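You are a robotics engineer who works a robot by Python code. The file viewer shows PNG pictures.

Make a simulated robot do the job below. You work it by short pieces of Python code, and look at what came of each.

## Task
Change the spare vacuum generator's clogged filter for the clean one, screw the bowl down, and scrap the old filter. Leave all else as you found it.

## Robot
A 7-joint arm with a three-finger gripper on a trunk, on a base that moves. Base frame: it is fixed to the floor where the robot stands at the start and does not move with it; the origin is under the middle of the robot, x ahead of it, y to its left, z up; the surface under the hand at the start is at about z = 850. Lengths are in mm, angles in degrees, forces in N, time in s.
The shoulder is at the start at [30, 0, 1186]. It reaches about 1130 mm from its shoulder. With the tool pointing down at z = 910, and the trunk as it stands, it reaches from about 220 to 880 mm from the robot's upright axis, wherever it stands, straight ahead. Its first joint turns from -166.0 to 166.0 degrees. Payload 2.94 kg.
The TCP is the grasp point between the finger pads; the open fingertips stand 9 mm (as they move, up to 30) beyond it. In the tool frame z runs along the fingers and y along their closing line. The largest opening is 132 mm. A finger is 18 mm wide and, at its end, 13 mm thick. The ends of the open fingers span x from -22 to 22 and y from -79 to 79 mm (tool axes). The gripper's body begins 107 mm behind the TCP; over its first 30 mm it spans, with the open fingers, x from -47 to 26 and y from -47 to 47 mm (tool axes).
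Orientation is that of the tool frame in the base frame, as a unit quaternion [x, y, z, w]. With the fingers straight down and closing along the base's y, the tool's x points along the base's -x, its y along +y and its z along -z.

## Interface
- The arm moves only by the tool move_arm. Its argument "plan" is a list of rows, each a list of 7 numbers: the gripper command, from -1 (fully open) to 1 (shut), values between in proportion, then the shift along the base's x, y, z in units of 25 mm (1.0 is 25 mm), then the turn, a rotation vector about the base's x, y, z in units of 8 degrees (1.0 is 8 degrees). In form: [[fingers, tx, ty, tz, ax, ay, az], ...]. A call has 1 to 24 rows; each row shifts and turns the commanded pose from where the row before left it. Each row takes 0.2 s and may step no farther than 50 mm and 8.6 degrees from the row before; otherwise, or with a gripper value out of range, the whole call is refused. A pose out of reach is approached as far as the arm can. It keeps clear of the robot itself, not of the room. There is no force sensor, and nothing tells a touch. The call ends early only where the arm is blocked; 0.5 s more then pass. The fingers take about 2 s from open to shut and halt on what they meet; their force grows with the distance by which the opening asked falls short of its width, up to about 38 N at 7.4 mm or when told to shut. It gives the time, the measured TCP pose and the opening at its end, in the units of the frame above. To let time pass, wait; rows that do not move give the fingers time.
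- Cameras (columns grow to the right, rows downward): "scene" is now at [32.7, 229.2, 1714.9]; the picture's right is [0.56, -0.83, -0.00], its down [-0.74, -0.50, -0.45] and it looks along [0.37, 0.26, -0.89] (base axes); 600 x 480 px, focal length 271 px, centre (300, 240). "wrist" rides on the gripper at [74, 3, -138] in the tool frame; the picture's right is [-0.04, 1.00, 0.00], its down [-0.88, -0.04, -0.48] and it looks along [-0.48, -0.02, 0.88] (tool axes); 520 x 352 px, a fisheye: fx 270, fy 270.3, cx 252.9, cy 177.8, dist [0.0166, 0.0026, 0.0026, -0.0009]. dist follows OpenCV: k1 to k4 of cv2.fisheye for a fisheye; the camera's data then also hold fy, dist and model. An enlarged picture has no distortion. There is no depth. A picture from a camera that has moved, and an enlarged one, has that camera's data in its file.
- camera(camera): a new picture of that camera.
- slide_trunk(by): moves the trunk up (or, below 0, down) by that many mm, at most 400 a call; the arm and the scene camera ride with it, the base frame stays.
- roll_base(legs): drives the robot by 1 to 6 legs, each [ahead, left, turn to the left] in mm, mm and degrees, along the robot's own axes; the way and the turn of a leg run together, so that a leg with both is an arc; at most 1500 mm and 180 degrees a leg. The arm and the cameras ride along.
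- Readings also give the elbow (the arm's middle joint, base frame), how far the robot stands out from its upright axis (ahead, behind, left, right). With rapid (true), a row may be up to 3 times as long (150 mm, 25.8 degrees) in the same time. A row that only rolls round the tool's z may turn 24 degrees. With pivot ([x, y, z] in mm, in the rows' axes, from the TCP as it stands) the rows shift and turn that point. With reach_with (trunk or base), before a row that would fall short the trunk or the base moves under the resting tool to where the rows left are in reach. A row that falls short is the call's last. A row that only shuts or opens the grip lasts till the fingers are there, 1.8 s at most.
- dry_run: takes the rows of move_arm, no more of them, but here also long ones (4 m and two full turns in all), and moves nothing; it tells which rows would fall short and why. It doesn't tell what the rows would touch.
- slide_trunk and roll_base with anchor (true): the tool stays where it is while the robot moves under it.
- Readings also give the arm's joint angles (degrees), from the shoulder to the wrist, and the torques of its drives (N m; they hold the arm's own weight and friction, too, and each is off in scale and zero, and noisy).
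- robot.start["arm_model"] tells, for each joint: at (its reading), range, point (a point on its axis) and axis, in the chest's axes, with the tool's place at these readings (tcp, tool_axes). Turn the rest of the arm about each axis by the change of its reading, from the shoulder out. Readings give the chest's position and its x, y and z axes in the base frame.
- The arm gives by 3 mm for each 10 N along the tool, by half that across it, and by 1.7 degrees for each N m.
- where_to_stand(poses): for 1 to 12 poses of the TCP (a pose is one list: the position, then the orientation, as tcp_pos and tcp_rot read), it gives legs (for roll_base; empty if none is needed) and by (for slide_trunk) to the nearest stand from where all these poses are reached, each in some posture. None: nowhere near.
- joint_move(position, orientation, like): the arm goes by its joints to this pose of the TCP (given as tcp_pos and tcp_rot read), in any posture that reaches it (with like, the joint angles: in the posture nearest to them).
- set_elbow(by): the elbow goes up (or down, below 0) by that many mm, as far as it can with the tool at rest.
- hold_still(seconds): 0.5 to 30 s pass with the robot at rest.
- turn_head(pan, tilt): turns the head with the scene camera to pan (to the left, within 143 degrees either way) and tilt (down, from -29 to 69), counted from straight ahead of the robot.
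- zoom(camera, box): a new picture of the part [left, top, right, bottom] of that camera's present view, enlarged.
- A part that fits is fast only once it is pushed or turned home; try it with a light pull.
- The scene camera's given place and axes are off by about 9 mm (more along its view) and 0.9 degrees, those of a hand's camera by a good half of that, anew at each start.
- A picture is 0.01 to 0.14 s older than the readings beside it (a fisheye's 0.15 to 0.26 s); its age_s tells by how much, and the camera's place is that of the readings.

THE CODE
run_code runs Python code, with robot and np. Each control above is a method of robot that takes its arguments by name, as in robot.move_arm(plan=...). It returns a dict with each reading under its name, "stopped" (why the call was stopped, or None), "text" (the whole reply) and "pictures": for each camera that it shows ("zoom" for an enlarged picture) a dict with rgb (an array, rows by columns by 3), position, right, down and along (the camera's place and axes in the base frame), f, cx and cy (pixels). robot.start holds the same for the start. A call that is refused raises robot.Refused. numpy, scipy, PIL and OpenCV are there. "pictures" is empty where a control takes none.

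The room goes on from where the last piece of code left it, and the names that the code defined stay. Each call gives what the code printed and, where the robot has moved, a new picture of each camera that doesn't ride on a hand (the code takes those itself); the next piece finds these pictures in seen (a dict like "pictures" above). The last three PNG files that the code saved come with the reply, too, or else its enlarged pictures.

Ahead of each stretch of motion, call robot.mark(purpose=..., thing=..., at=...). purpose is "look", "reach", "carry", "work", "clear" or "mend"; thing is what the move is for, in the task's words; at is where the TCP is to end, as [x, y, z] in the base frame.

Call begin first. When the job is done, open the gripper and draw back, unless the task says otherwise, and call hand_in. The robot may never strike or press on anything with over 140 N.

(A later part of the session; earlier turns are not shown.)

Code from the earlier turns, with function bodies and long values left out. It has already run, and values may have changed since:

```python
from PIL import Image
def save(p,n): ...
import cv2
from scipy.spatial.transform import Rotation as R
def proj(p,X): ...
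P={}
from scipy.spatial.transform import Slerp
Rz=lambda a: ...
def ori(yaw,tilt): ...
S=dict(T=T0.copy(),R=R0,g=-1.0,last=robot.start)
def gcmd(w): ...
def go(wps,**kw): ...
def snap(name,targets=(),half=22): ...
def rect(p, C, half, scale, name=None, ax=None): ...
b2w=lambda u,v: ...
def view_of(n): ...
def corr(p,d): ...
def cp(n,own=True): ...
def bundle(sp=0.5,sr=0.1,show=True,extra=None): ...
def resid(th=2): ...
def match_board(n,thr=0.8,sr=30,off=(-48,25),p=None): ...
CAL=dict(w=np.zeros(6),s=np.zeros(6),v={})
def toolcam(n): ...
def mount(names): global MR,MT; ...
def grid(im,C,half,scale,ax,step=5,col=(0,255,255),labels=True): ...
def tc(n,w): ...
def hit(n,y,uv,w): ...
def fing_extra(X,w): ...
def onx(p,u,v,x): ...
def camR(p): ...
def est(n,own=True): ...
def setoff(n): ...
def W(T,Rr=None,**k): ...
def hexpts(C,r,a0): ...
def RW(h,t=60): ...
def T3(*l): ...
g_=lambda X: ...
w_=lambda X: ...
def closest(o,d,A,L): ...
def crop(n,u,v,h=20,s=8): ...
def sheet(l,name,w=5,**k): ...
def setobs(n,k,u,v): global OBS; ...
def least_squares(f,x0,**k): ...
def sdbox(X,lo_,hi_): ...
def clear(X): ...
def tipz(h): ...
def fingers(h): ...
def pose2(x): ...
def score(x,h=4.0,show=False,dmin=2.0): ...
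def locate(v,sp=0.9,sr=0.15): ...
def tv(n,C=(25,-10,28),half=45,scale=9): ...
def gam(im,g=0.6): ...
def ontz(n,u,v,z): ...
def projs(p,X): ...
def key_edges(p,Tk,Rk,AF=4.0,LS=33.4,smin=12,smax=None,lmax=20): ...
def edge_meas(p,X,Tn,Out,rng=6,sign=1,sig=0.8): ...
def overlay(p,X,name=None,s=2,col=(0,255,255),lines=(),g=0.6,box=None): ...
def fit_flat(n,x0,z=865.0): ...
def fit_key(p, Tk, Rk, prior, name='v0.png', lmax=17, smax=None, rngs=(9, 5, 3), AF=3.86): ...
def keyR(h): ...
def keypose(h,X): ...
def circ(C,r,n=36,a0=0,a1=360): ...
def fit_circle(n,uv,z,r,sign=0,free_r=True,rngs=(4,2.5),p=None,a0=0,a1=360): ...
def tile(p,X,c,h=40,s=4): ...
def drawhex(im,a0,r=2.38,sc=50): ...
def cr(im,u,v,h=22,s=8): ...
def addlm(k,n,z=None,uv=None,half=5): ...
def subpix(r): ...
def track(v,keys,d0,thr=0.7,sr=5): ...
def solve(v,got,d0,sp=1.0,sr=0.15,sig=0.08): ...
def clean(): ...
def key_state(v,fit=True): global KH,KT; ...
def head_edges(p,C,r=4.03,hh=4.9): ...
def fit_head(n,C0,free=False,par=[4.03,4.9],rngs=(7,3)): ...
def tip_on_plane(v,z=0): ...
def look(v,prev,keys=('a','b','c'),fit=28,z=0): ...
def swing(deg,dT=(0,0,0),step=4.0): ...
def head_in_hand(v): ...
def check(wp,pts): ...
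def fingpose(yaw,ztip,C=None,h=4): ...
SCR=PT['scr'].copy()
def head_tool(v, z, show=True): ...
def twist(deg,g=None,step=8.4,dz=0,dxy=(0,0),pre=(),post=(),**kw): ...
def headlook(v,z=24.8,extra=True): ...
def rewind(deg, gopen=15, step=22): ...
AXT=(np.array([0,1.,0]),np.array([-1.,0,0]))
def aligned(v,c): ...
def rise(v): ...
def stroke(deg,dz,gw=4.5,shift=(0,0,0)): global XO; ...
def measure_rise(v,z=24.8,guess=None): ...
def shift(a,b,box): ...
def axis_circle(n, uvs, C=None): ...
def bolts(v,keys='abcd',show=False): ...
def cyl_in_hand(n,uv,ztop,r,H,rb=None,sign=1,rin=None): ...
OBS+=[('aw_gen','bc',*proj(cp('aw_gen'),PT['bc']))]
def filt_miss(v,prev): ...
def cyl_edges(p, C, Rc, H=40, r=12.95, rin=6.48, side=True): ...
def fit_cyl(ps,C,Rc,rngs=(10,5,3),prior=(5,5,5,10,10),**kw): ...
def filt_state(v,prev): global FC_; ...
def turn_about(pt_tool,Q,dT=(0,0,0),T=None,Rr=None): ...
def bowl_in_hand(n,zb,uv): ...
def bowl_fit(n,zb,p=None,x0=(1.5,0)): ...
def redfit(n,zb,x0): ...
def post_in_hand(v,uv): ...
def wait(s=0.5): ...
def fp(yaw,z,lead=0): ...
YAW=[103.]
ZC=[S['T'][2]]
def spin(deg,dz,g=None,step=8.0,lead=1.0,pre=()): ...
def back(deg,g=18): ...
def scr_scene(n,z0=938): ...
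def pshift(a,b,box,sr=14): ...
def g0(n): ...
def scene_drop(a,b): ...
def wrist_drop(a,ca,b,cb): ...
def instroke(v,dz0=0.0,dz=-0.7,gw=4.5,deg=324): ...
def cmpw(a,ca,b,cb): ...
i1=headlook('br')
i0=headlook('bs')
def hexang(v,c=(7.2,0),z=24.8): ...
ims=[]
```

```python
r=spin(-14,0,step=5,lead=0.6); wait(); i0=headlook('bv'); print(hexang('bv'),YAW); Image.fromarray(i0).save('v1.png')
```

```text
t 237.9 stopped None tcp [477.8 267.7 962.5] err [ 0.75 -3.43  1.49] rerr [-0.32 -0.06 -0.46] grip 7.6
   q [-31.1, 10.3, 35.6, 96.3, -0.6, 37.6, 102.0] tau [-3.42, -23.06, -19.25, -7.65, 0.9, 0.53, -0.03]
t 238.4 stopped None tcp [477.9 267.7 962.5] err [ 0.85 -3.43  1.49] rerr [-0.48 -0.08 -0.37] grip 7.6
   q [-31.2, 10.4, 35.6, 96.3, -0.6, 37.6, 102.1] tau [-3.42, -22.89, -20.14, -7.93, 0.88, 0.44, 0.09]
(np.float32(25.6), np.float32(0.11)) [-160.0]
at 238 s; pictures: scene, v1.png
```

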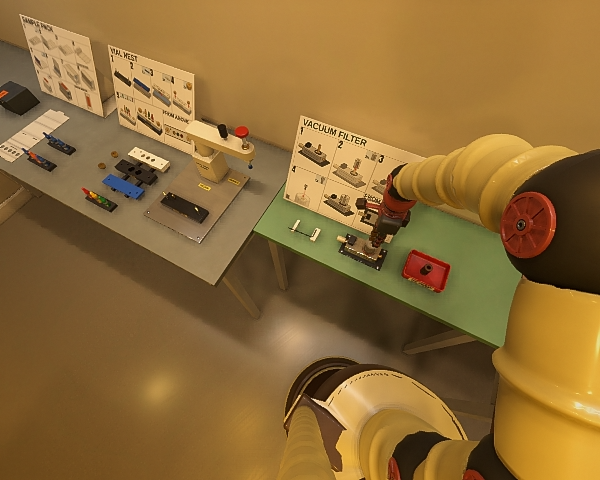

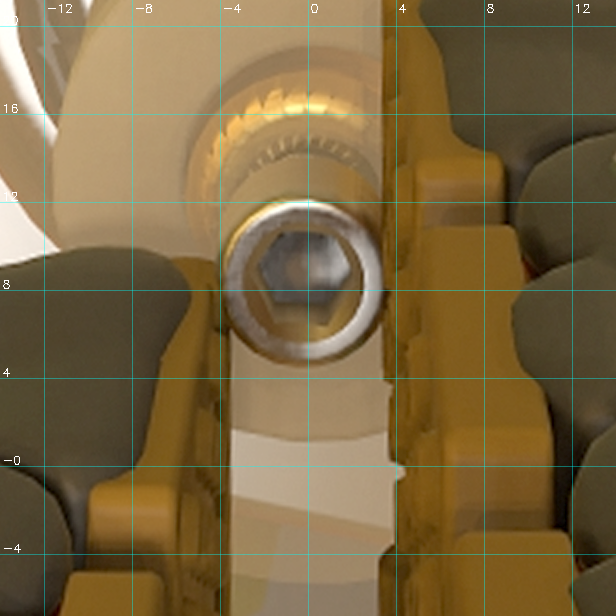

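```python
robot.mark(purpose='clear',thing='bowl screw',at=[477,270,985])
go([dict(g=gcmd(17),n=1),dict(T=S['T']+[0,0,22],n=3)])
snap('bw',[('scr',SCR,22)]); bolts('bw','ab'); locate('bw'); 
c,x,X=fit_circle('bw_scr',proj(cp('bw_scr'),SCR),SCR[2],2.78,sign=1,rngs=(8,4,2))
im=rect(cp('bw_scr'),[x[0],x[1],SCR[2]],5,50); Image.fromarray(np.hstack([gam(im,.7),drawhex(im,15.6,r=2.7)])).save('v0.png')
Tg,Rg=S['key_grasp']
robot.mark(purpose='reach',thing='hex key',at=[float(x) for x in Tg])
wp=[dict(T=[445,350,990],R=ori(-85,8),g=gcmd(11)),dict(T=Tg-Rg.apply([0,0,45])+[0,-12,10],R=Rg),dict(T=Tg-Rg.apply([0,0,24]),n=2)]
check(wp,np.vstack([fingers(8),[[95,0,-138]]]))
go(wp); wait()
snap('bx',[('key',(245,110),55),('board',(105,130),100),('tip',(232,88),30)]); clean(); save(P['bx_key'],'v1.png')
```

```text
t 240.1 stopped None tcp [476.5 268.7 983.4] err [-0.55 -2.43  0.39] rerr [ 0.1   0.35 -0.62] grip 16.8
   q [-30.9, 9.0, 34.4, 96.5, 0.2, 40.1, 101.2] tau [-0.93, -23.24, -20.96, -9.57, -0.1, -0.02, 0.14]
bw_a circle [433.37 350.35   1.92] [267.65 278.47] rms 0.15 36
bw_b circle [499.14 358.89   1.92] [244.03 281.2 ] rms 0.11 36
locate bw 2 [-0.79 -0.66  0.17  0.06 -0.14  0.01] cost 1.6 [('a', [0.8, -0.8]), ('b', [-1.1, 0.5])]
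bw_scr circle [475.23 275.46   2.77] [255.54 248.65] rms 0.05 36
['bowl 17', 'bowl 18', 'bowl 18', 'bowl 19', 'bowl 20', 'bowl 21', 'bowl 23', 'bowl 24', 'bowl 28', 'bowl 33', 'bowl 45', 'bowl 54', 'sol 55', 'sol 56', 'sol 59', 'sil 59', 'sil 57', 'sil 58', 'sil 56', 'sil 56', 'table 56', 'table 51', 'table 47', 'table 33', 'table 18']
t 246.8 stopped None tcp [384.3 493.7 902.8] err [-2.08 -3.73  2.27] rerr [ 0.3   0.27 -0.22] grip 11.0
   q [-64.7, 15.6, 45.2, 89.6, -67.1, 26.1, 25.3] tau [-0.01, -25.53, -20.71, -8.1, -0.58, 0.34, 0.02]
t 247.3 stopped None tcp [385.2 495.9 901.4] err [-1.18 -1.53  0.87] rerr [ 0.23  0.19 -0.25] grip 11.0
   q [-64.6, 15.7, 45.2, 89.6, -67.1, 26.0, 25.3] tau [-0.16, -26.82, -21.19, -7.76, -0.62, 0.36, 0.17]
at 247 s; pictures: scene, v0.png, v1.png
```

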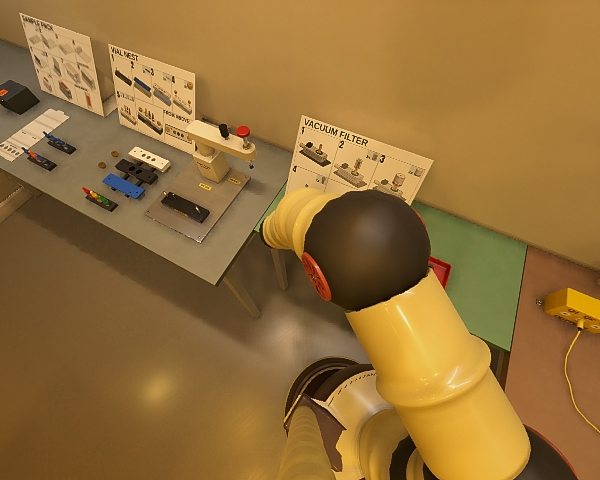

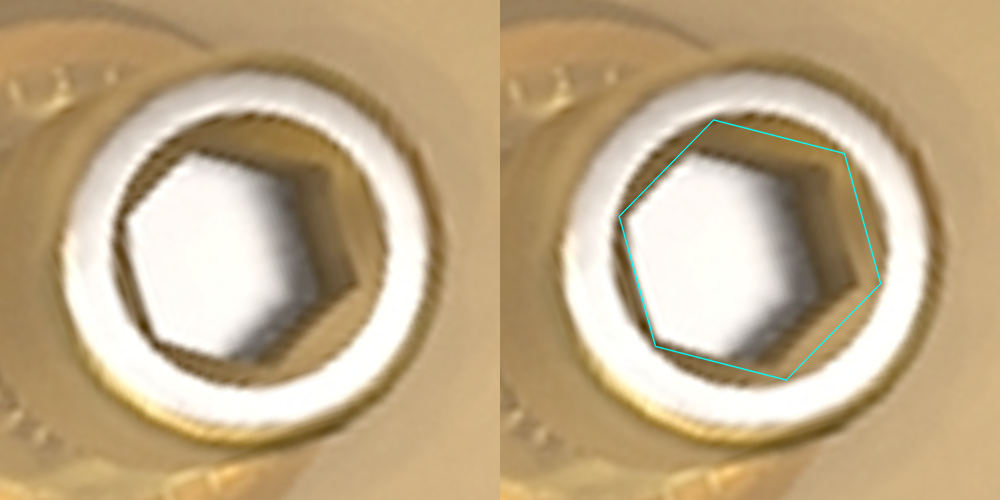

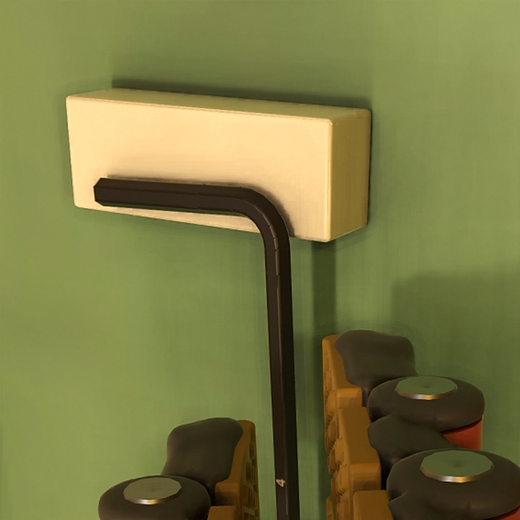

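```python
match_board('bx_board',sr=40)
OBS+=[('bx_key','r2',65.5,96),('bx_key','r3',332,121),('bx_key','r4',328,242),('bx_key','r1',75,206),('bx_key','foot',113,79)]
locate('bx'); setoff('bx')
Tk,Rk=fit_key(cp('bx_tip'),np.array([414.2,459.8,864.4]),Rz(10.3),[3,3,.01,.01,.01,3],lmax=19,rngs=(16,9,5,3),name='v0.png'); ky=Rk.as_rotvec(degrees=True)[2]; print(Tk,ky)
RG=ori(ky,30); GP=Tk+Rk.apply([0,41,0]); TG=GP-RG.apply([0,0,tipz(2.2)-9.3]); print(TG,clear(TG+RG.apply(fingers(5.5)))['table'])
go([W(TG,RG,n=4),dict(n=1),dict(g=gcmd(1.0),n=1)]); wait()
snap('by',[('key',(245,120),55),('board',(105,130),100),('k2',(220,100),30)]); clean(); save(P['by_key'],'v1.png')
```

```text
bx_board 32 27 [-47.55  12.73]
locate bx 32 [-0.19 -1.18 -1.04 -0.1   0.1   0.01] cost 18.4 [('r2', [-0.0, -0.2]), ('r3', [-1.0, -0.8]), ('r4', [-0.2, -0.6]), ('r1', [-1.9, -0.4]), ('foot', [-1.7, 7.9])]
est [385.23 493.31 900.47] off [-1.14 -4.12 -0.06] roff [ 0.3   0.22 -0.17]
fit [-0.51  0.2  -0.    0.    0.    0.06] rms px 0.44 46 48
[413.66 459.9  864.4 ] 10.357743590516138
[397.12 498.56 880.55] 0.19070089124488732
t 249.5 stopped None tcp [396.4 499.9 881.6] err [-1.86 -2.78  0.99] rerr [ 0.27  0.27 -0.38] grip 4.0
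   q [-63.8, 18.4, 46.4, 86.3, -69.1, 25.5, 26.6] tau [-1.23, -26.91, -21.52, -7.66, -0.44, 0.59, 0.05]
t 250.0 stopped None tcp [396.4 499.9 881.6] err [-1.86 -2.78  0.99] rerr [ 0.27  0.27 -0.38] grip 4.0
   q [-63.8, 18.4, 46.4, 86.3, -69.1, 25.5, 26.6] tau [-0.71, -26.93, -21.07, -7.88, -0.47, 0.56, 0.07]
at 250 s; pictures: scene, v0.png, v1.png
```

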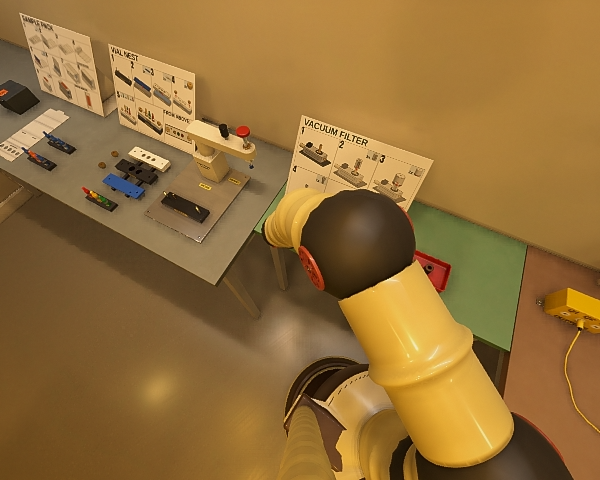

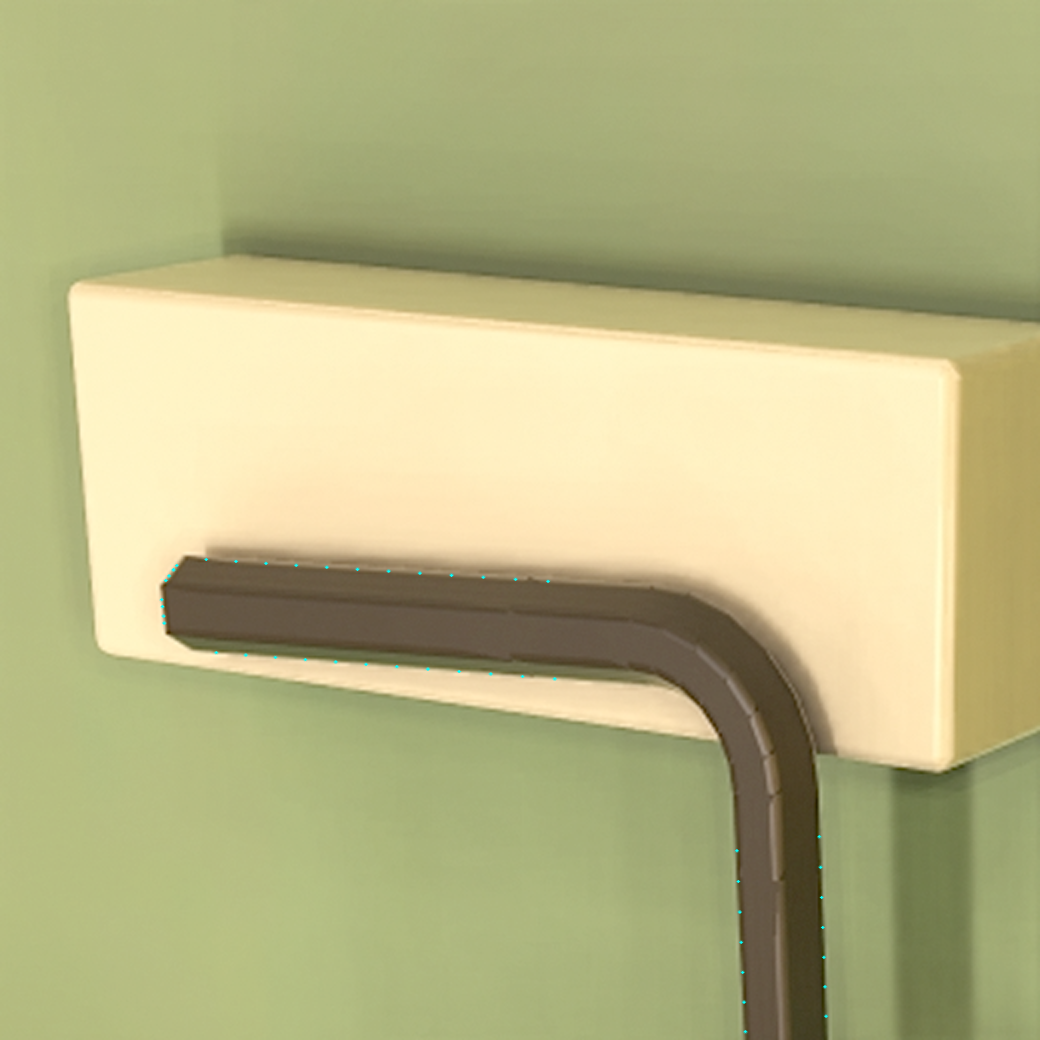

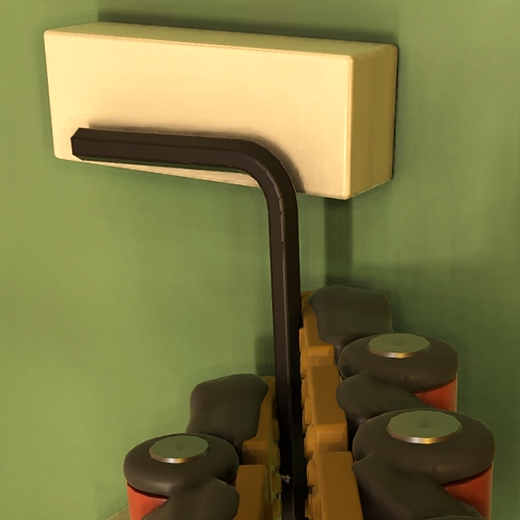

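```python
match_board('by_board',sr=40)
OBS+=[('by_key','r2',43.5,30),('by_key','r3',352,57),('by_key','r4',347,198),('by_key','r1',55,157)]
locate('by'); setoff('by')
Tk,Rk=fit_key(cp('by_k2'),Tk,Rk,[3,3,.01,.01,.01,3],lmax=19,rngs=(16,9,5,3),name=None); S['key_home2']=(Tk,Rk)
T,Rr=est('by'); KH=(Rr.inv().apply(Tk-T),Rr.inv()*Rk); KT=KH[0]+KH[1].apply([33.7,0,0]); print(KH[0],KT)
S['key_grasp2']=(S['T'].copy(),S['R'])
Th,Rh=keypose(-77,SCR+[0,0,6]); sl=Slerp([0,1],R.concatenate([S['R'],Rh]))
S['off']=np.array([-0.3,-2.0,0.3]); S['roff']=R.identity()
robot.mark(purpose='carry',thing='hex key',at=[float(x) for x in Th])
wp=[dict(T=S['T']+[0,0,22],n=2),dict(T=[412,462,935],R=sl(0.42)),dict(T=[425,375,987],R=sl(0.72)),W(Th+[0,8,7],Rh),W(Th,Rh,n=2)]
keypts=np.array([KH[0]+KH[1].apply([0,s,0]) for s in range(0,93,23)]+[KT]); check(wp,np.vstack([keypts,fingers(2),[[95,0,-138]]]))
go(wp); wait()
snap('ca',[('k2',(220,100),30)]); CAL['v']['ca']=CAL['v']['p'].copy(); bolts('ca','abc'); locate('ca'); clean(); save(P['ca_k2'],'v1.png')
```

```text
by_board 29 26 [-45.18  12.45]
locate by 30 [ 0.2  -0.27 -1.27 -0.12  0.07  0.12] cost 32.7 [('r2', [-0.2, 0.2]), ('r3', [-1.0, -0.4]), ('r4', [-0.5, 0.3]), ('r1', [-2.0, -0.3])]
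est [397.32 499.59 881.41] off [-0.94 -3.1   0.8 ] roff [ 0.4   0.3  -0.37]
fit [ 0.87  0.54  0.   -0.   -0.   -0.06] rms px 0.72 48 48
[41.44 -0.18 19.64] [ 41.36 -29.39  36.45]
['table 14', 'table 25', 'table 28', 'table 31', 'table 35', 'table 39', 'table 44', 'table 47', 'sil 48', 'sil 44', 'sil 52', 'sil 60', 'sol 57', 'bowl 54', 'bowl 42', 'bowl 37', 'bowl 22', 'bowl 13', 'bowl 12', 'bowl 9', 'bowl 5']
t 254.5 stopped None tcp [431.6 284.8 987.2] err [0.63 0.21 1.56] rerr [-0.35 -0.07 -0.32] grip 4.0
   q [-55.7, 40.3, 16.2, 90.5, -39.8, 84.4, -113.1] tau [-0.42, -32.14, -20.31, -7.45, -0.95, 1.74, 0.15]
t 255.0 stopped None tcp [431.6 285.3 987.3] err [0.63 0.71 1.66] rerr [-0.18 -0.11 -0.43] grip 4.0
   q [-55.6, 40.4, 16.2, 90.5, -39.8, 84.4, -113.2] tau [-0.71, -31.75, -19.33, -6.75, -0.83, 1.92, 0.14]
ca_a circle [432.06 351.68   1.95] [313.12 220.95] rms 0.1 36
ca_b circle [497.98 359.87   1.92] [327.54 247.18] rms 0.09 36
ca_c circle [513.68 230.61   1.95] [293.66 259.2 ] rms 0.4 36
locate ca 3 [-2.76  0.49 -0.26  0.02 -0.15 -0.04] cost 5.5 [('a', [-2.5, -0.4]), ('b', [1.2, 1.7]), ('c', [0.0, -1.0])]
at 255 s; pictures: scene, v1.png
```

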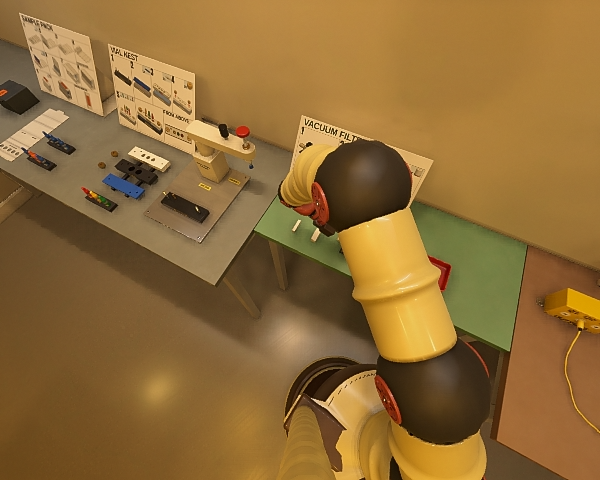

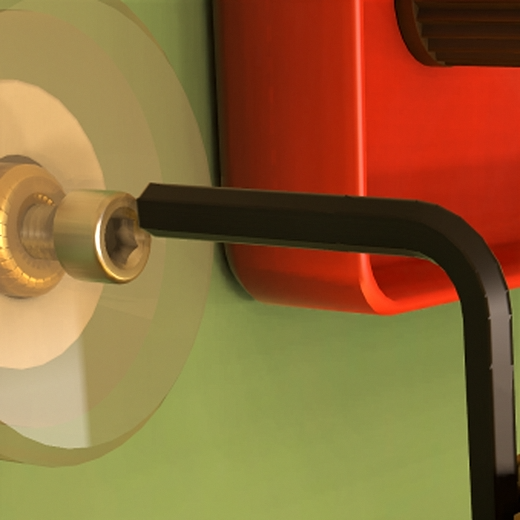

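```python
print(S.keys()); print(S['T'],S['R'].as_quat(),S['off'])
```

```text
dict_keys(['T', 'R', 'g', 'last', 'off', 'roff', 'key_grasp', 'key_home', 'bowl_pick', 'bowl_park', 'filt_pick', 'key_home2', 'key_grasp2'])
[430.97 284.59 985.64] [0.86 0.1  0.06 0.5 ] [-0.3 -2.   0.3]
at 255 s; pictures: none, as the robot has not moved
```

```python
setoff('ca'); print(KH[0],KT)
KH0=(KH[0].copy(),KH[1]); 
tip=key_state('ca',fit=True)
clean()
t=tip_on_plane('ca',0)
Image.fromarray(np.hstack([cv2.resize(t,(700,700),interpolation=cv2.INTER_CUBIC),cv2.resize(gam(P['ca_k2']['rgb']),(700,700),interpolation=cv2.INTER_CUBIC)])).save('v1.png')
save(P['ca'],'v2.png')
```

```text
est [433.31 286.18 985.85] off [2.33 1.6  0.22] roff [-0.08 -0.07 -0.35]
[41.44 -0.18 19.64] [ 41.36 -29.39  36.45]
fit [-0.12 -0.18  0.02 -0.16 -0.85 -0.21] rms px 0.75 48 48
KT [ 41.66 -29.54  35.94] tip-socket [2.92 3.54 5.87] short arm [  0.15   1.39 -99.99] long 192.8
head ca_k2 [475.1  275.77   4.08   4.99] rms 0.37 28
ca tip-head by model [2.59 3.4  5.87]  if at z=0: [ 2.65 -3.7   0.  ] along ray 9.22
at 255 s; pictures: v1.png, v2.png
```

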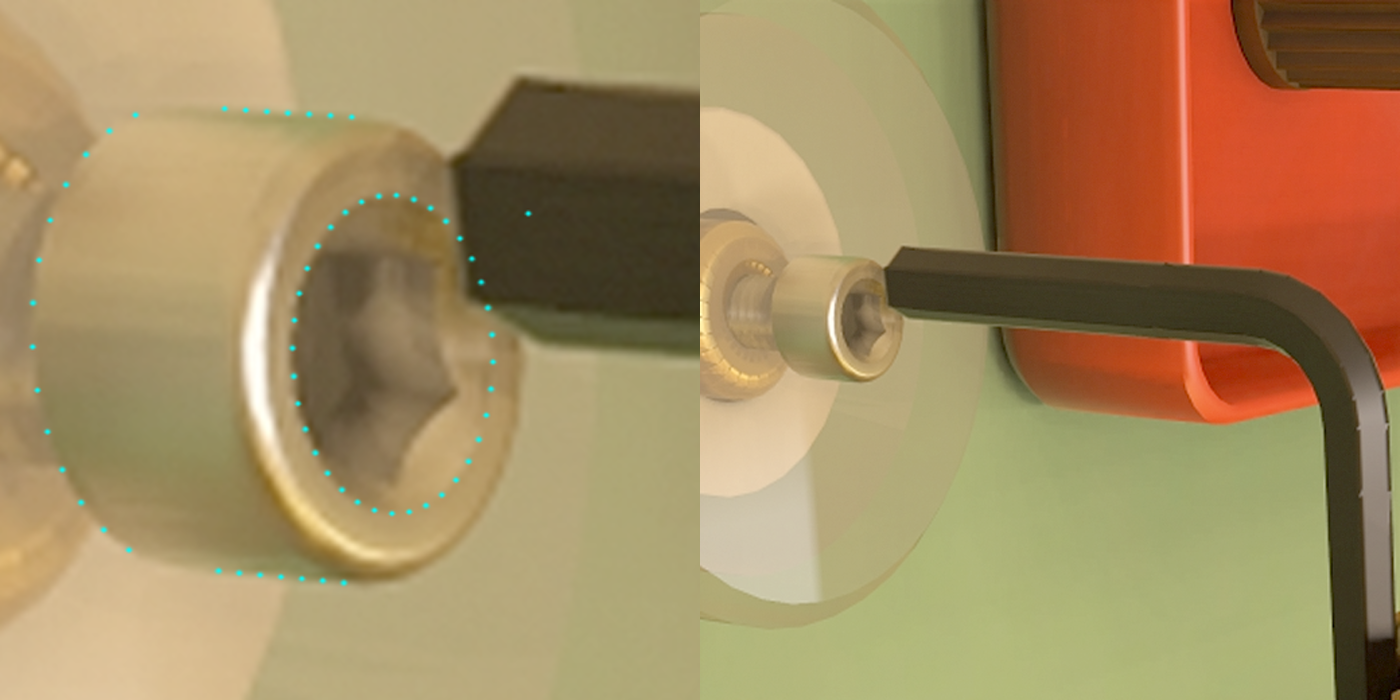

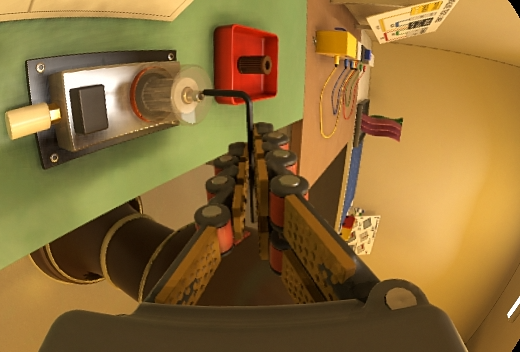

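```python
robot.mark(purpose='work',thing='hex key into the bowl screw',at=[429,281.7,978.5])
go([dict(T=S['T']+[-2.6,-3.7,-4.3],n=3)]); wait()
tip=look('cb','ca',fit=True,z=1.5)
```

```text
t 255.9 stopped None tcp [426.9 281.5 983.1] err [-1.47  0.61  1.76] rerr [-0.34 -0.13 -0.42] grip 4.0
   q [-55.7, 40.3, 16.6, 91.0, -39.8, 83.8, -112.6] tau [-1.02, -31.7, -19.07, -6.44, -1.01, 1.79, 0.15]
t 256.4 stopped None tcp [427.  281.6 983.3] err [-1.37  0.71  1.96] rerr [-0.09 -0.04 -0.32] grip 4.0
   q [-55.7, 40.2, 16.6, 91.0, -39.7, 83.8, -112.6] tau [-0.74, -31.26, -19.38, -6.81, -0.91, 1.99, 0.11]
Traceback (most recent call last):
  File "code131", line 3, in <module>
    tip=look('cb','ca',fit=True,z=1.5)
  File "code66", line 4, in look
    snap(v); d0=CAL['v'][prev]; solve(v,track(v,keys,d0),(d0+CAL['v']['t'])/2); setoff(v); tip=key_state(v,fit=fit); clean()
                                                             ~~~~~~~~^^^^^
KeyError: 't'
at 256 s; pictures: scene, cb_La.png, cb_Lb.png, cb_Lc.png
```

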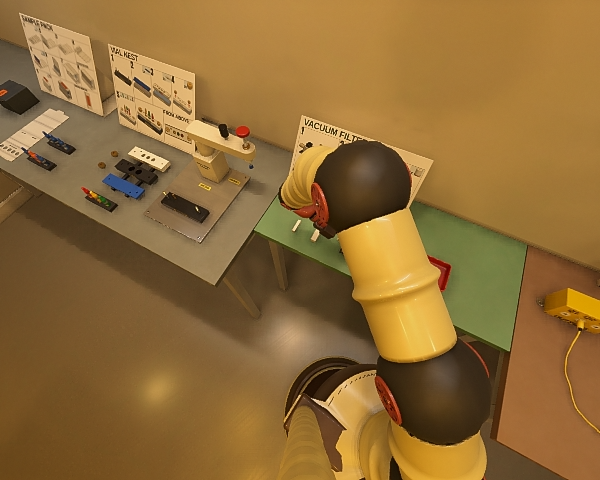

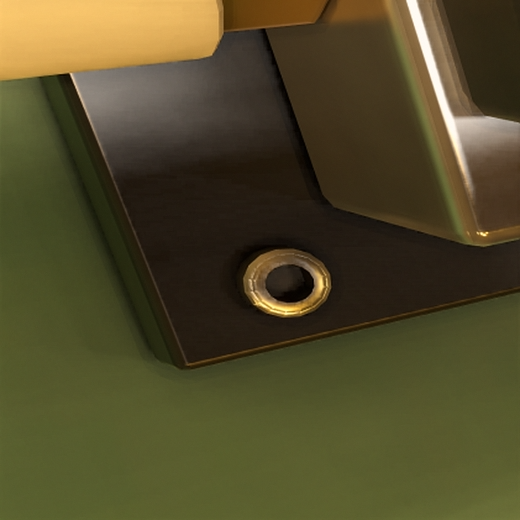

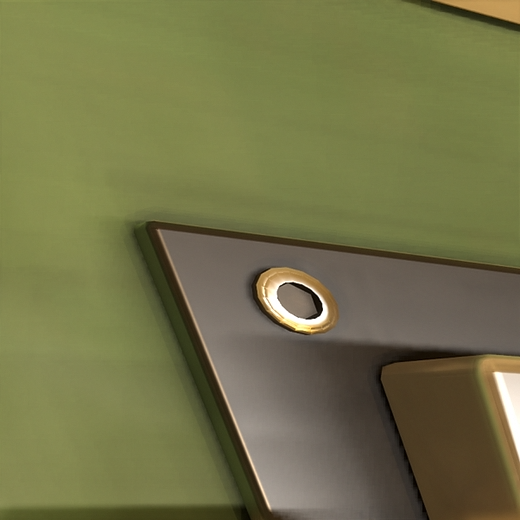

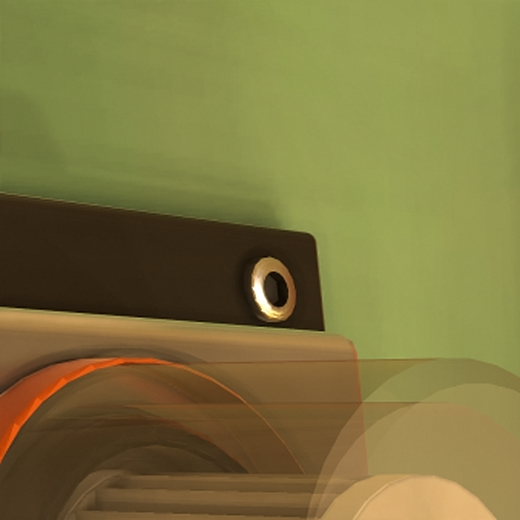

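```python
print(list(CAL['v'].keys()))
def look(v,prev,keys='abc',fit=True,z=0,new=True):
    if new: snap(v)
    CAL['v'][v]=CAL['v'][prev].copy(); bolts(v,keys); locate(v,sp=2.0,sr=0.2); T,Rr=est(v); print('est',T)
    tip=key_state(v,fit=fit); clean()
    t=tip_on_plane(v,z); Image.fromarray(np.hstack([cv2.resize(t,(700,700),interpolation=cv2.INTER_CUBIC),cv2.resize(gam(P[v+'_k2']['rgb']),(700,700),interpolation=cv2.INTER_CUBIC)])).save('v1.png'); return tip
tip=look('cb','ca',z=1.5,new=False)
```

```text
['a', 'ab', 'ad', 'b', 'c', 'd', 'e', 'f', 'g', 'h', 'i', 'l', 'm', 'n', 'p', 's0', 'sf', 'w0', 'aq', 'aw', 'ax', 'ay', 'az', 'ba', 'bb', 'bf', 'bg', 'bh', 'bi', 'bj', 'bk', 'bw', 'bx', 'by', 'ca', 'cb']
cb_a circle [430.62 350.51   1.93] [319.69 235.72] rms 0.13 36
cb_b circle [496.14 358.97   1.92] [335.91 265.31] rms 0.09 36
cb_c circle [512.6  230.07   1.92] [295.33 272.06] rms 0.49 36
locate cb 3 [-2.95 -0.52 -0.9   0.04 -0.1   0.04] cost 1.8 [('a', [-1.6, 0.2]), ('b', [1.1, 0.4]), ('c', [-0.0, -0.6])]
est [429.68 282.82 981.13]
fit [-0.05 -0.02  0.07  0.15  0.16  0.06] rms px 0.74 48 48
KT [ 41.65 -29.48  35.94] tip-socket [-0.62  0.09  1.3 ] short arm [   0.3     0.91 -100.  ] long 192.7
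head cb_k2 [474.92 276.08   4.07   4.99] rms 0.22 27
cb tip-head by model [-0.78 -0.35  1.3 ]  if at z=1.5: [-0.78 -0.13  1.5 ] along ray -0.29
at 256 s; pictures: v1.png
```

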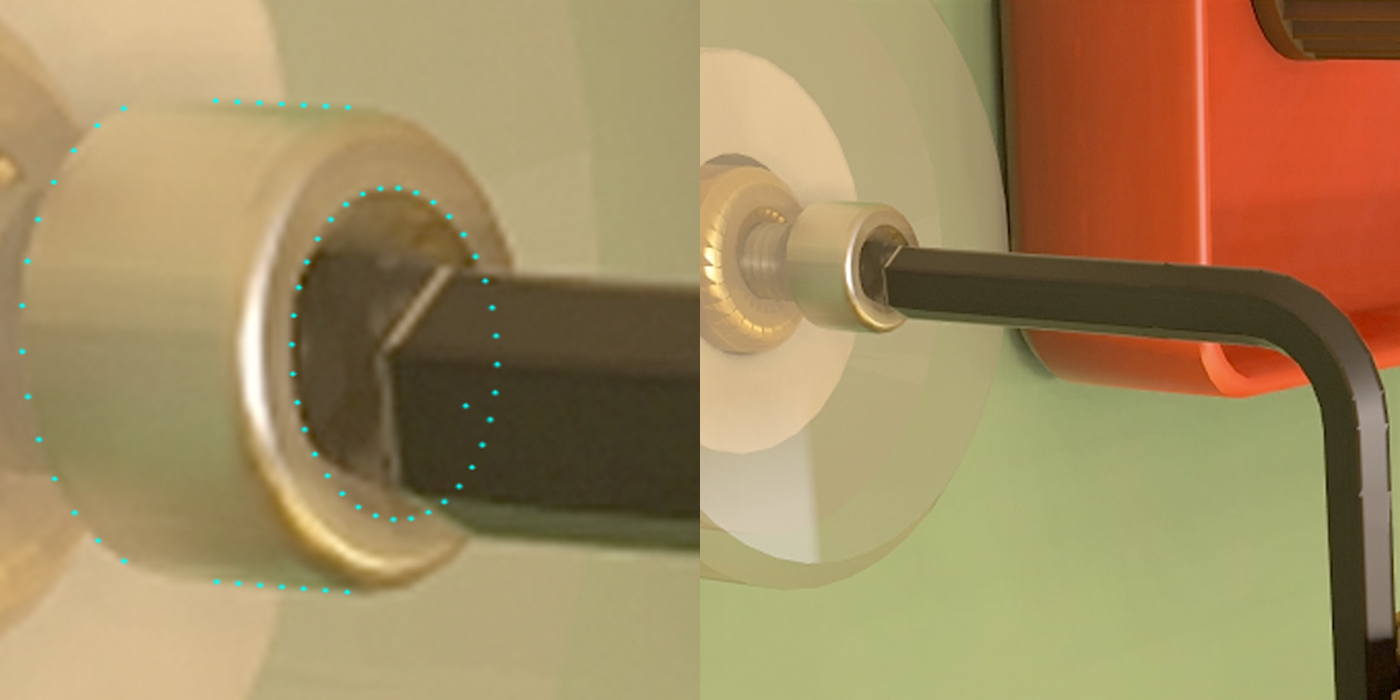

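```python
go([dict(T=S['T']+[0.9,0,-0.2],n=1),dict(T=S['T']+[0.9,0,-1.4],n=1)]); wait()
tip=look('cc','cb',z=0.3)
```

```text
t 257.9 stopped None tcp [428.  280.7 980.7] err [-1.27 -0.19  0.76] rerr [-0.09 -0.04 -0.32] grip 4.0
   q [-55.7, 40.3, 16.7, 91.0, -39.8, 83.6, -112.5] tau [0.05, -31.62, -18.97, -6.61, -0.86, 1.96, -0.01]
t 258.4 stopped None tcp [429.  281.3 981.3] err [-0.27  0.41  1.36] rerr [-0.09 -0.04 -0.32] grip 4.0
   q [-55.6, 40.3, 16.7, 91.1, -39.8, 83.6, -112.5] tau [-0.39, -31.53, -19.97, -7.05, -0.88, 2.0, 0.02]
cc_a circle [432.53 350.48   1.93] [323.1  228.38] rms 0.09 36
cc_b circle [498.08 358.93   1.91] [337.32 259.5 ] rms 0.09 36
cc_c circle [514.45 229.94   1.93] [296.55 268.62] rms 0.39 36
locate cc 3 [-3.12  0.09 -0.99  0.06 -0.08  0.05] cost 2.2 [('a', [-2.0, 0.2]), ('b', [1.2, 0.8]), ('c', [0.1, -0.8])]
est [429.96 281.16 979.5 ]
fit [-0.05 -0.01  0.06  0.07  0.08 -0.  ] rms px 0.73 48 48
KT [ 41.66 -29.45  35.91] tip-socket [-0.35 -1.54 -0.3 ] short arm [   0.3     0.81 -100.  ] long 192.6
head cc_k2 [474.94 276.09   4.06   4.99] rms 0.48 26
cc tip-head by model [-0.53 -2.   -0.3 ]  if at z=0.3: [-0.51 -1.25  0.3 ] along ray -0.96
at 258 s; pictures: scene, v1.png
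```

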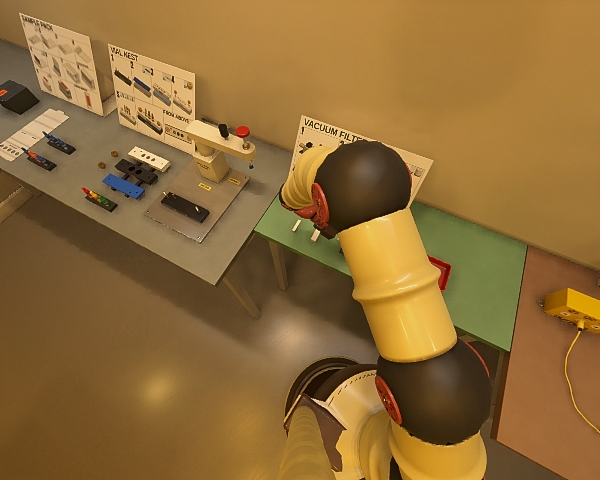

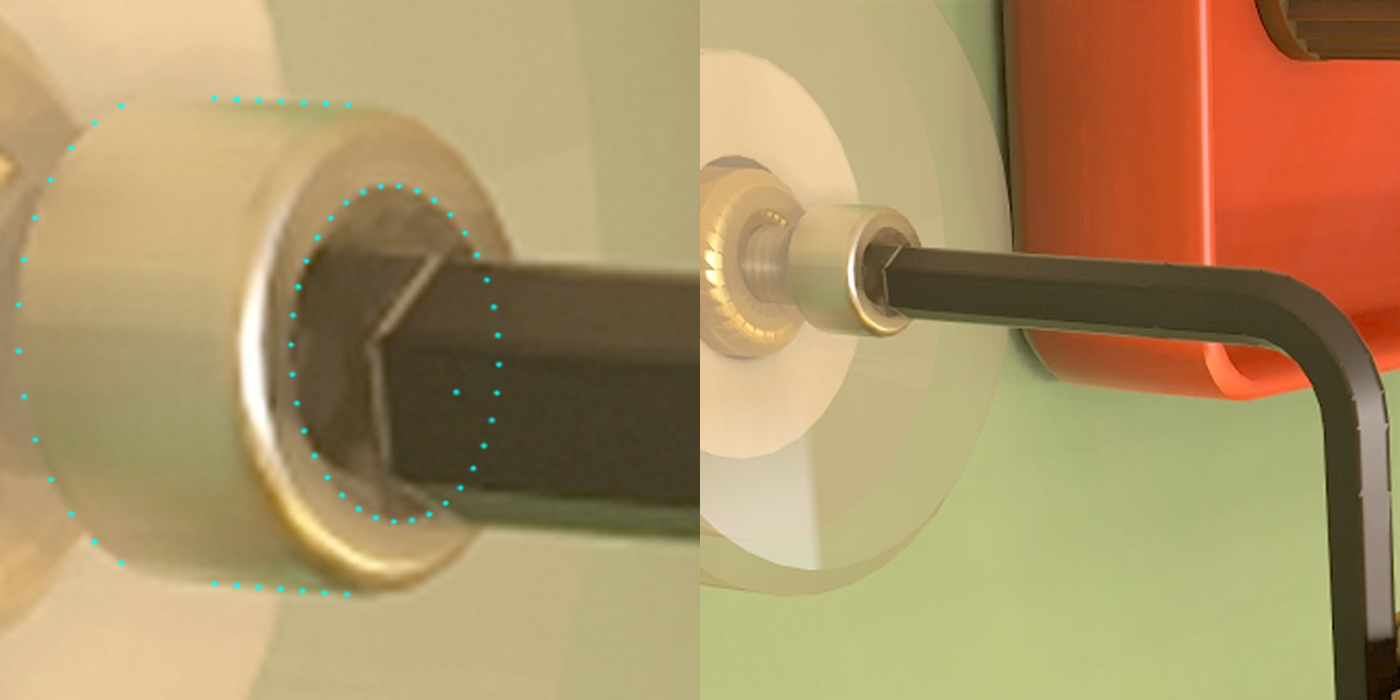

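```python
go([dict(T=S['T']+[0.4,1.4,0.1],n=1)]); wait()
tip=look('cd','cc',z=0.3)
```

```text
t 259.0 stopped None tcp [427.8 282.  981. ] err [-1.87 -0.29  0.96] rerr [-0.09 -0.04 -0.32] grip 4.0
   q [-55.7, 40.2, 16.6, 91.0, -39.7, 83.7, -112.6] tau [-0.63, -32.06, -19.33, -6.32, -0.88, 1.91, 0.02]
t 259.5 stopped None tcp [427.9 281.8 981. ] err [-1.77 -0.49  0.96] rerr [-0.09 -0.04 -0.32] grip 4.0
   q [-55.7, 40.3, 16.6, 91.0, -39.7, 83.7, -112.6] tau [-0.5, -31.78, -19.52, -6.73, -1.02, 1.91, 0.09]
cd_a circle [432.43 350.56   1.94] [322.21 224.46] rms 0.12 36
cd_b circle [498.04 359.07   1.92] [336.31 254.65] rms 0.08 36
cd_c circle [514.72 229.68   1.93] [298.93 262.27] rms 0.54 36
locate cd 3 [-3.36  0.31 -0.65 -0.01 -0.12  0.04] cost 2.0 [('a', [-1.6, 0.3]), ('b', [1.1, 0.3]), ('c', [-0.0, -0.5])]
est [429.67 282.78 980.76]
fit [-0.04 -0.02  0.06  0.05  0.06  0.01] rms px 0.72 48 48
KT [ 41.67 -29.43  35.86] tip-socket [-0.64  0.09  1.01] short arm [   0.31    0.64 -100.  ] long 192.6
head cd_k2 [474.94 276.14   4.07   4.99] rms 0.24 26
cd tip-head by model [-0.82 -0.41  1.01]  if at z=0.3: [-0.83 -1.28  0.3 ] along ray 1.12
at 259 s; pictures: scene, v1.png
```

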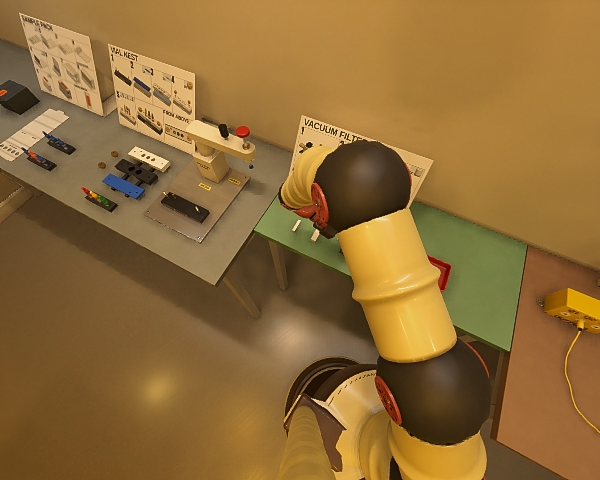

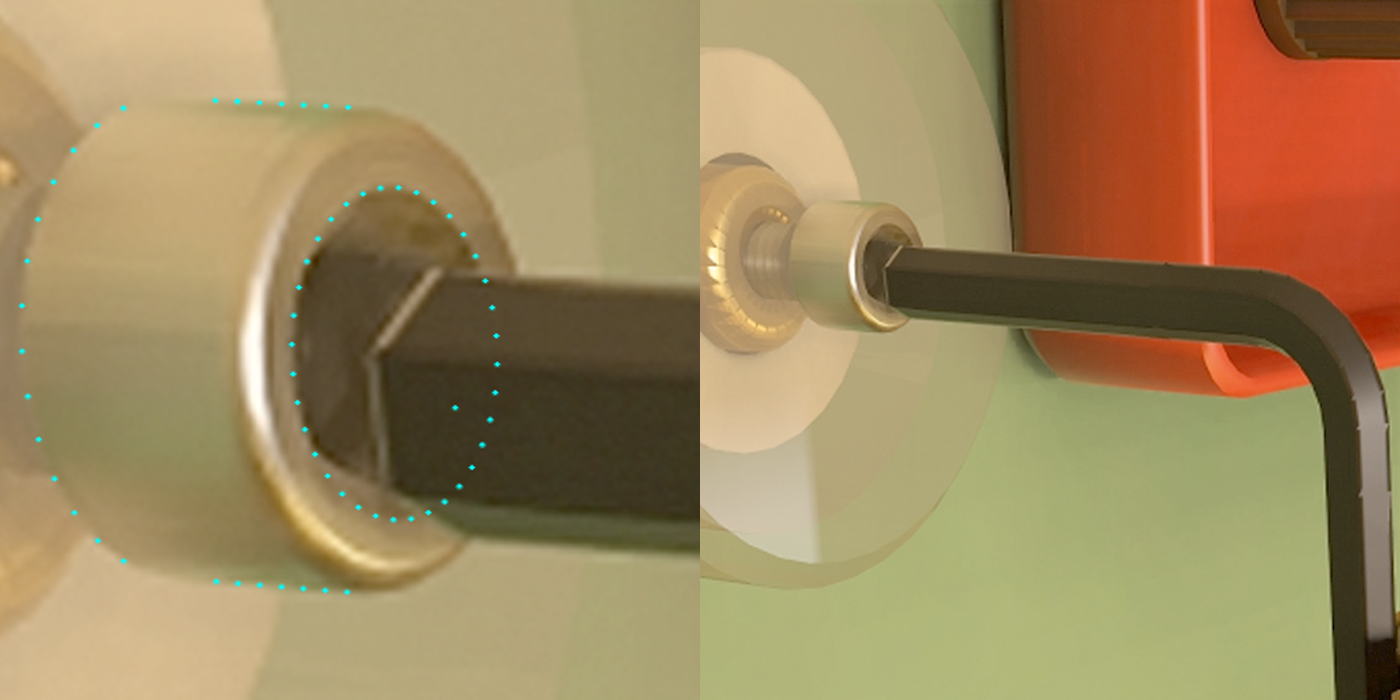

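```python
L=S['last']; print([k for k in L.keys()]); print({k:L[k] for k in L if 'chest' in k}); am=robot.start['arm_model']; print(am)
```

```text
['stopped', 'text', 't', 'tcp_pos', 'tcp_rot', 'grip_width', 'joint angles', 'joint torques', 'elbow', 'trunk travel left (down, up)', 'robot x, y, heading', 'stands out', 'chest position', 'chest axes', 'head pan, tilt', 'pictures']
{'chest position': [5.5, 5.6, 1187.9], 'chest axes': [[1.0, 0.0, -0.0036], [0.0, 1.0, -0.005], [0.0036, 0.005, 1.0]]}
{'at': [16.3, -1.93, 21.08, 105.27, 0.04, 55.45, -16.32], 'range': [[-164.0, 164.0], [-84.0, 118.0], [-26.0, 95.0], [2.0, 147.0], [-164.0, 164.0], [-115.0, 115.0], [-172.0, 172.0]], 'point': [[26.6, -0.2, -176.8], [26.0, -0.2, 1.2], [18.0, 1.9, 224.6], [125.5, -29.7, 422.6], [252.8, -66.9, 382.6], [475.5, -131.9, 224.6], [475.9, -131.9, 154.6]], 'axis': [[0.0033, 0.0002, -1.0], [0.2806, 0.9598, 0.0011], [0.2806, 0.9598, 0.0011], [0.2806, 0.9598, 0.0011], [0.7936, -0.2314, -0.5627], [0.281, 0.9597, 0.0017], [0.0056, 0.0001, -1.0]], 'slides': [False, False, False, False, False, False, False], 'tcp': [477.1, -131.8, -43.3], 'tool_axes': [[-1.0, 0.0, -0.0056], [0.0, 1.0, 0.0001], [0.0056, 0.0001, -1.0]]}
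at 259 s; pictures: none, as the robot has not moved
```

```python
def jac(q):
    am=robot.start['arm_model']; A=np.array(am['axis']); Pp=np.array(am['point']); Rc=R.identity(); tc=np.zeros(3); ax=[];pt=[]
    for i in range(7):
        a=Rc.apply(A[i]); p=Rc.apply(Pp[i])+tc; ax.append(a); pt.append(p)
        Q=R.from_rotvec(a*np.radians(q[i]-am['at'][i])); Rc=Q*Rc; tc=Q.apply(tc-p)+p
    T=Rc.apply(am['tcp'])+tc
    return np.array([np.r_[np.cross(a,T-p)*np.pi/180,a] for a,p in zip(ax,pt)]).T,T
J,Tq=jac(L['joint angles']); print(Tq+L['chest position']); print(J.round(2))
E={v:est(v) for v in ['ca','cb','cc','cd']}
cm={'cb':[-2.6,-3.7,-4.3],'cc':[.9,0,-1.4],'cd':[.4,1.4,.1]}
for a,b in [('ca','cb'),('cb','cc'),('cc','cd')]:
    print(b,'cmd dq',(np.linalg.pinv(J)@np.r_[cm[b],0,0,0]).round(3),'act',(E[b][0]-E[a][0]).round(2),(E[b][1]*E[a][1].inv()).as_rotvec(degrees=True).round(2))
for d in np.eye(3): print(d,(np.linalg.pinv(J)@np.r_[d,0,0,0]).round(3))
```

```text
[426.92 282.28 986.95]
[[ 4.83 -1.98 -3.66 -4.53 -4.37 -1.32 -0.  ]
 [-6.89 -2.93 -5.39 -6.65 -0.06 -2.5   0.  ]
 [ 0.01 -7.88 -5.36 -1.7  -1.59  3.72 -0.  ]
 [ 0.   -0.83 -0.83 -0.83  0.3  -0.94  0.19]
 [ 0.    0.56  0.56  0.56  0.44 -0.01 -0.84]
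 [-1.   -0.   -0.   -0.   -0.85 -0.34 -0.5 ]]
cb cmd dq [-0.01 -0.11  0.38  0.54 -0.05 -0.62  0.52] act [-3.63 -3.37 -4.72] [-0.1  -0.11  0.04]
cc cmd dq [ 0.07  0.18  0.01 -0.14 -0.06 -0.07  0.01] act [ 0.28 -1.66 -1.63] [ 0.03  0.02 -0.01]
cd cmd dq [-0.04  0.14 -0.08 -0.21  0.04  0.13 -0.08] act [-0.3   1.62  1.26] [-0.04 -0.    0.01]
[1. 0. 0.] [ 0.08  0.06 -0.03 -0.09 -0.06  0.02 -0.07]
[0. 1. 0.] [-0.05  0.09 -0.05 -0.13  0.05  0.08 -0.03]
[0. 0. 1.] [ 0.   -0.09 -0.03  0.04  0.01  0.06 -0.05]
at 259 s; pictures: none, as the robot has not moved
```

```python
go([dict(T=S['T']+[1.0,0.3,-0.3],n=1),dict(T=S['T']+[1.0,0.6,-1.6],n=1)]); wait()
tip=look('ce','cd',z=0.)
```

```text
t 260.2 stopped None tcp [430.9 282.3 980.2] err [ 0.23 -0.59  1.76] rerr [-0.09 -0.04 -0.32] grip 4.0
   q [-55.6, 40.6, 16.6, 90.6, -39.8, 83.8, -112.7] tau [-0.99, -31.69, -19.59, -6.66, -0.82, 1.99, -0.05]
t 260.7 stopped None tcp [430.9 282.3 980.2] err [ 0.23 -0.59  1.76] rerr [-0.09 -0.04 -0.32] grip 4.0
   q [-55.6, 40.6, 16.6, 90.6, -39.8, 83.8, -112.7] tau [0.33, -31.95, -20.15, -6.06, -0.78, 1.89, 0.06]
ce_a circle [432.16 350.63   1.92] [322.14 219.29] rms 0.11 36
ce_b circle [497.27 359.03   1.9 ] [338.08 255.42] rms 0.09 36
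ce_c circle [513.67 230.79   1.92] [293.11 263.11] rms 0.6 36
locate ce 3 [-2.6   0.6  -1.63 -0.01 -0.1   0.05] cost 1.8 [('a', [-1.7, 0.3]), ('b', [1.1, 0.4]), ('c', [0.1, -0.5])]
est [431.67 283.69 978.84]
fit [-0.03 -0.02  0.06 -0.1  -0.15 -0.05] rms px 0.84 48 48
KT [ 41.71 -29.48  35.71] tip-socket [ 1.46  1.16 -0.8 ] short arm [  0.52   0.91 -99.99] long 192.7
head ce_k2 [474.82 276.24   4.07   4.99] rms 0.46 27
ce tip-head by model [ 1.4   0.56 -0.8 ]  if at z=0: [1.38 1.49 0.  ] along ray -1.23
at 261 s; pictures: scene, v1.png
```

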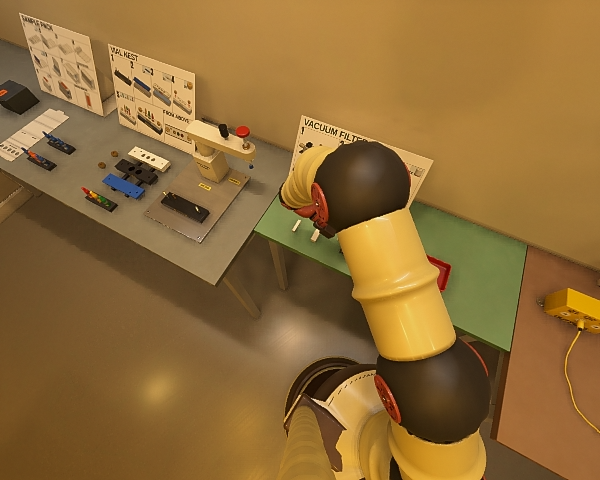

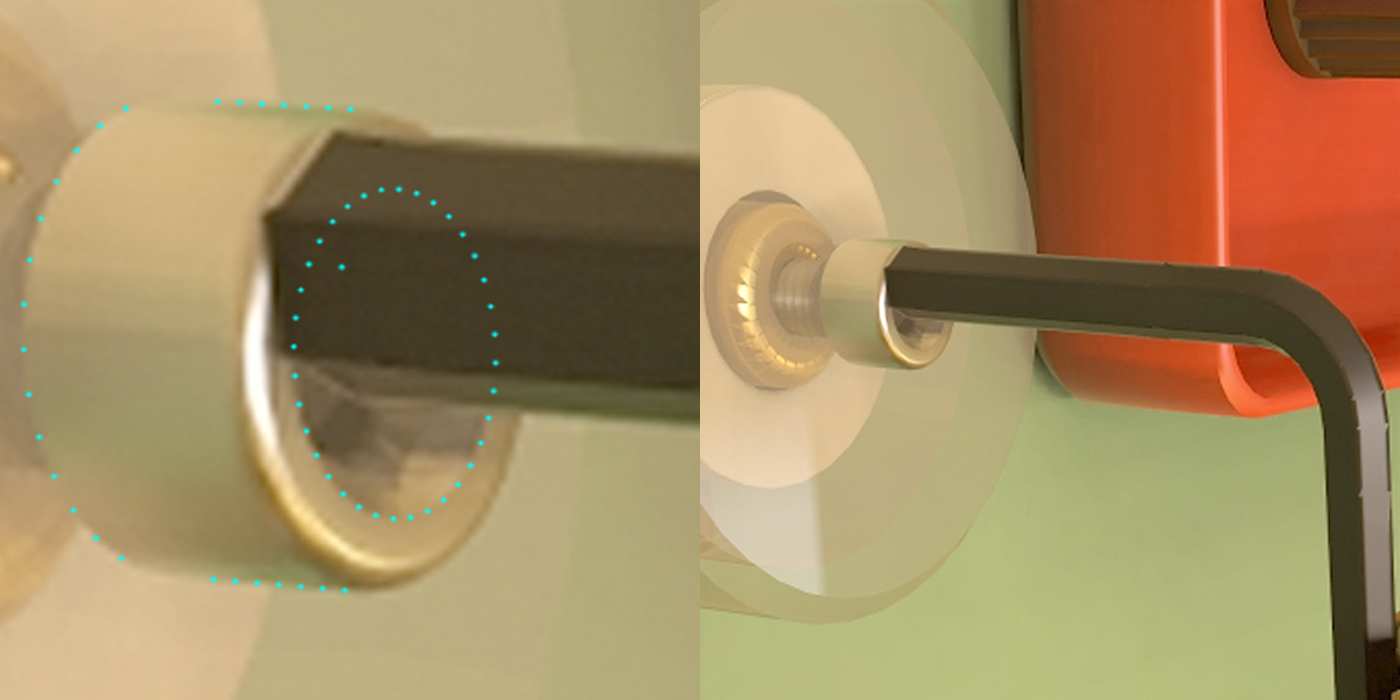

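```python
go([dict(T=S['T']+[-1.4,-1.8,0.0],n=2)]); wait()
tip=look('cf','ce',z=0.)
```

```text
t 261.4 stopped None tcp [429.7 281.4 979.7] err [0.43 0.31 1.26] rerr [-0.09 -0.08 -0.17] grip 4.0
   q [-55.7, 40.4, 16.8, 91.0, -39.9, 83.5, -112.4] tau [-0.73, -31.83, -19.22, -6.51, -0.81, 1.79, 0.09]
t 261.9 stopped None tcp [429.7 281.4 979.7] err [0.43 0.31 1.26] rerr [-0.09 -0.08 -0.17] grip 4.0
   q [-55.7, 40.4, 16.8, 91.0, -39.8, 83.5, -112.4] tau [-0.36, -31.64, -19.78, -6.63, -0.79, 1.92, 0.12]
cf_a circle [431.   350.66   1.95] [326.5 232.5] rms 0.12 36
cf_b circle [497.   359.19   1.93] [339.79 262.4 ] rms 0.1 36
cf_c circle [513.48 229.46   1.94] [297.7 269.6] rms 0.48 36
locate cf 3 [-3.5  -0.23 -1.    0.02 -0.08  0.1 ] cost 2.5 [('a', [-2.2, -0.1]), ('b', [1.2, 0.8]), ('c', [0.3, -0.7])]
est [430.17 281.83 978.7 ]
fit [-0.02 -0.03  0.06  0.01  0.12  0.09] rms px 0.77 48 48
KT [ 41.69 -29.45  35.71] tip-socket [-0.15 -0.64 -1.02] short arm [   0.2     0.85 -100.  ] long 192.7
head cf_k2 [475.01 275.97   4.07   4.99] rms 0.17 26
cf tip-head by model [-0.39 -0.97 -1.02]  if at z=0: [-0.43  0.29  0.  ] along ray -1.62
at 262 s; pictures: scene, v1.png
```

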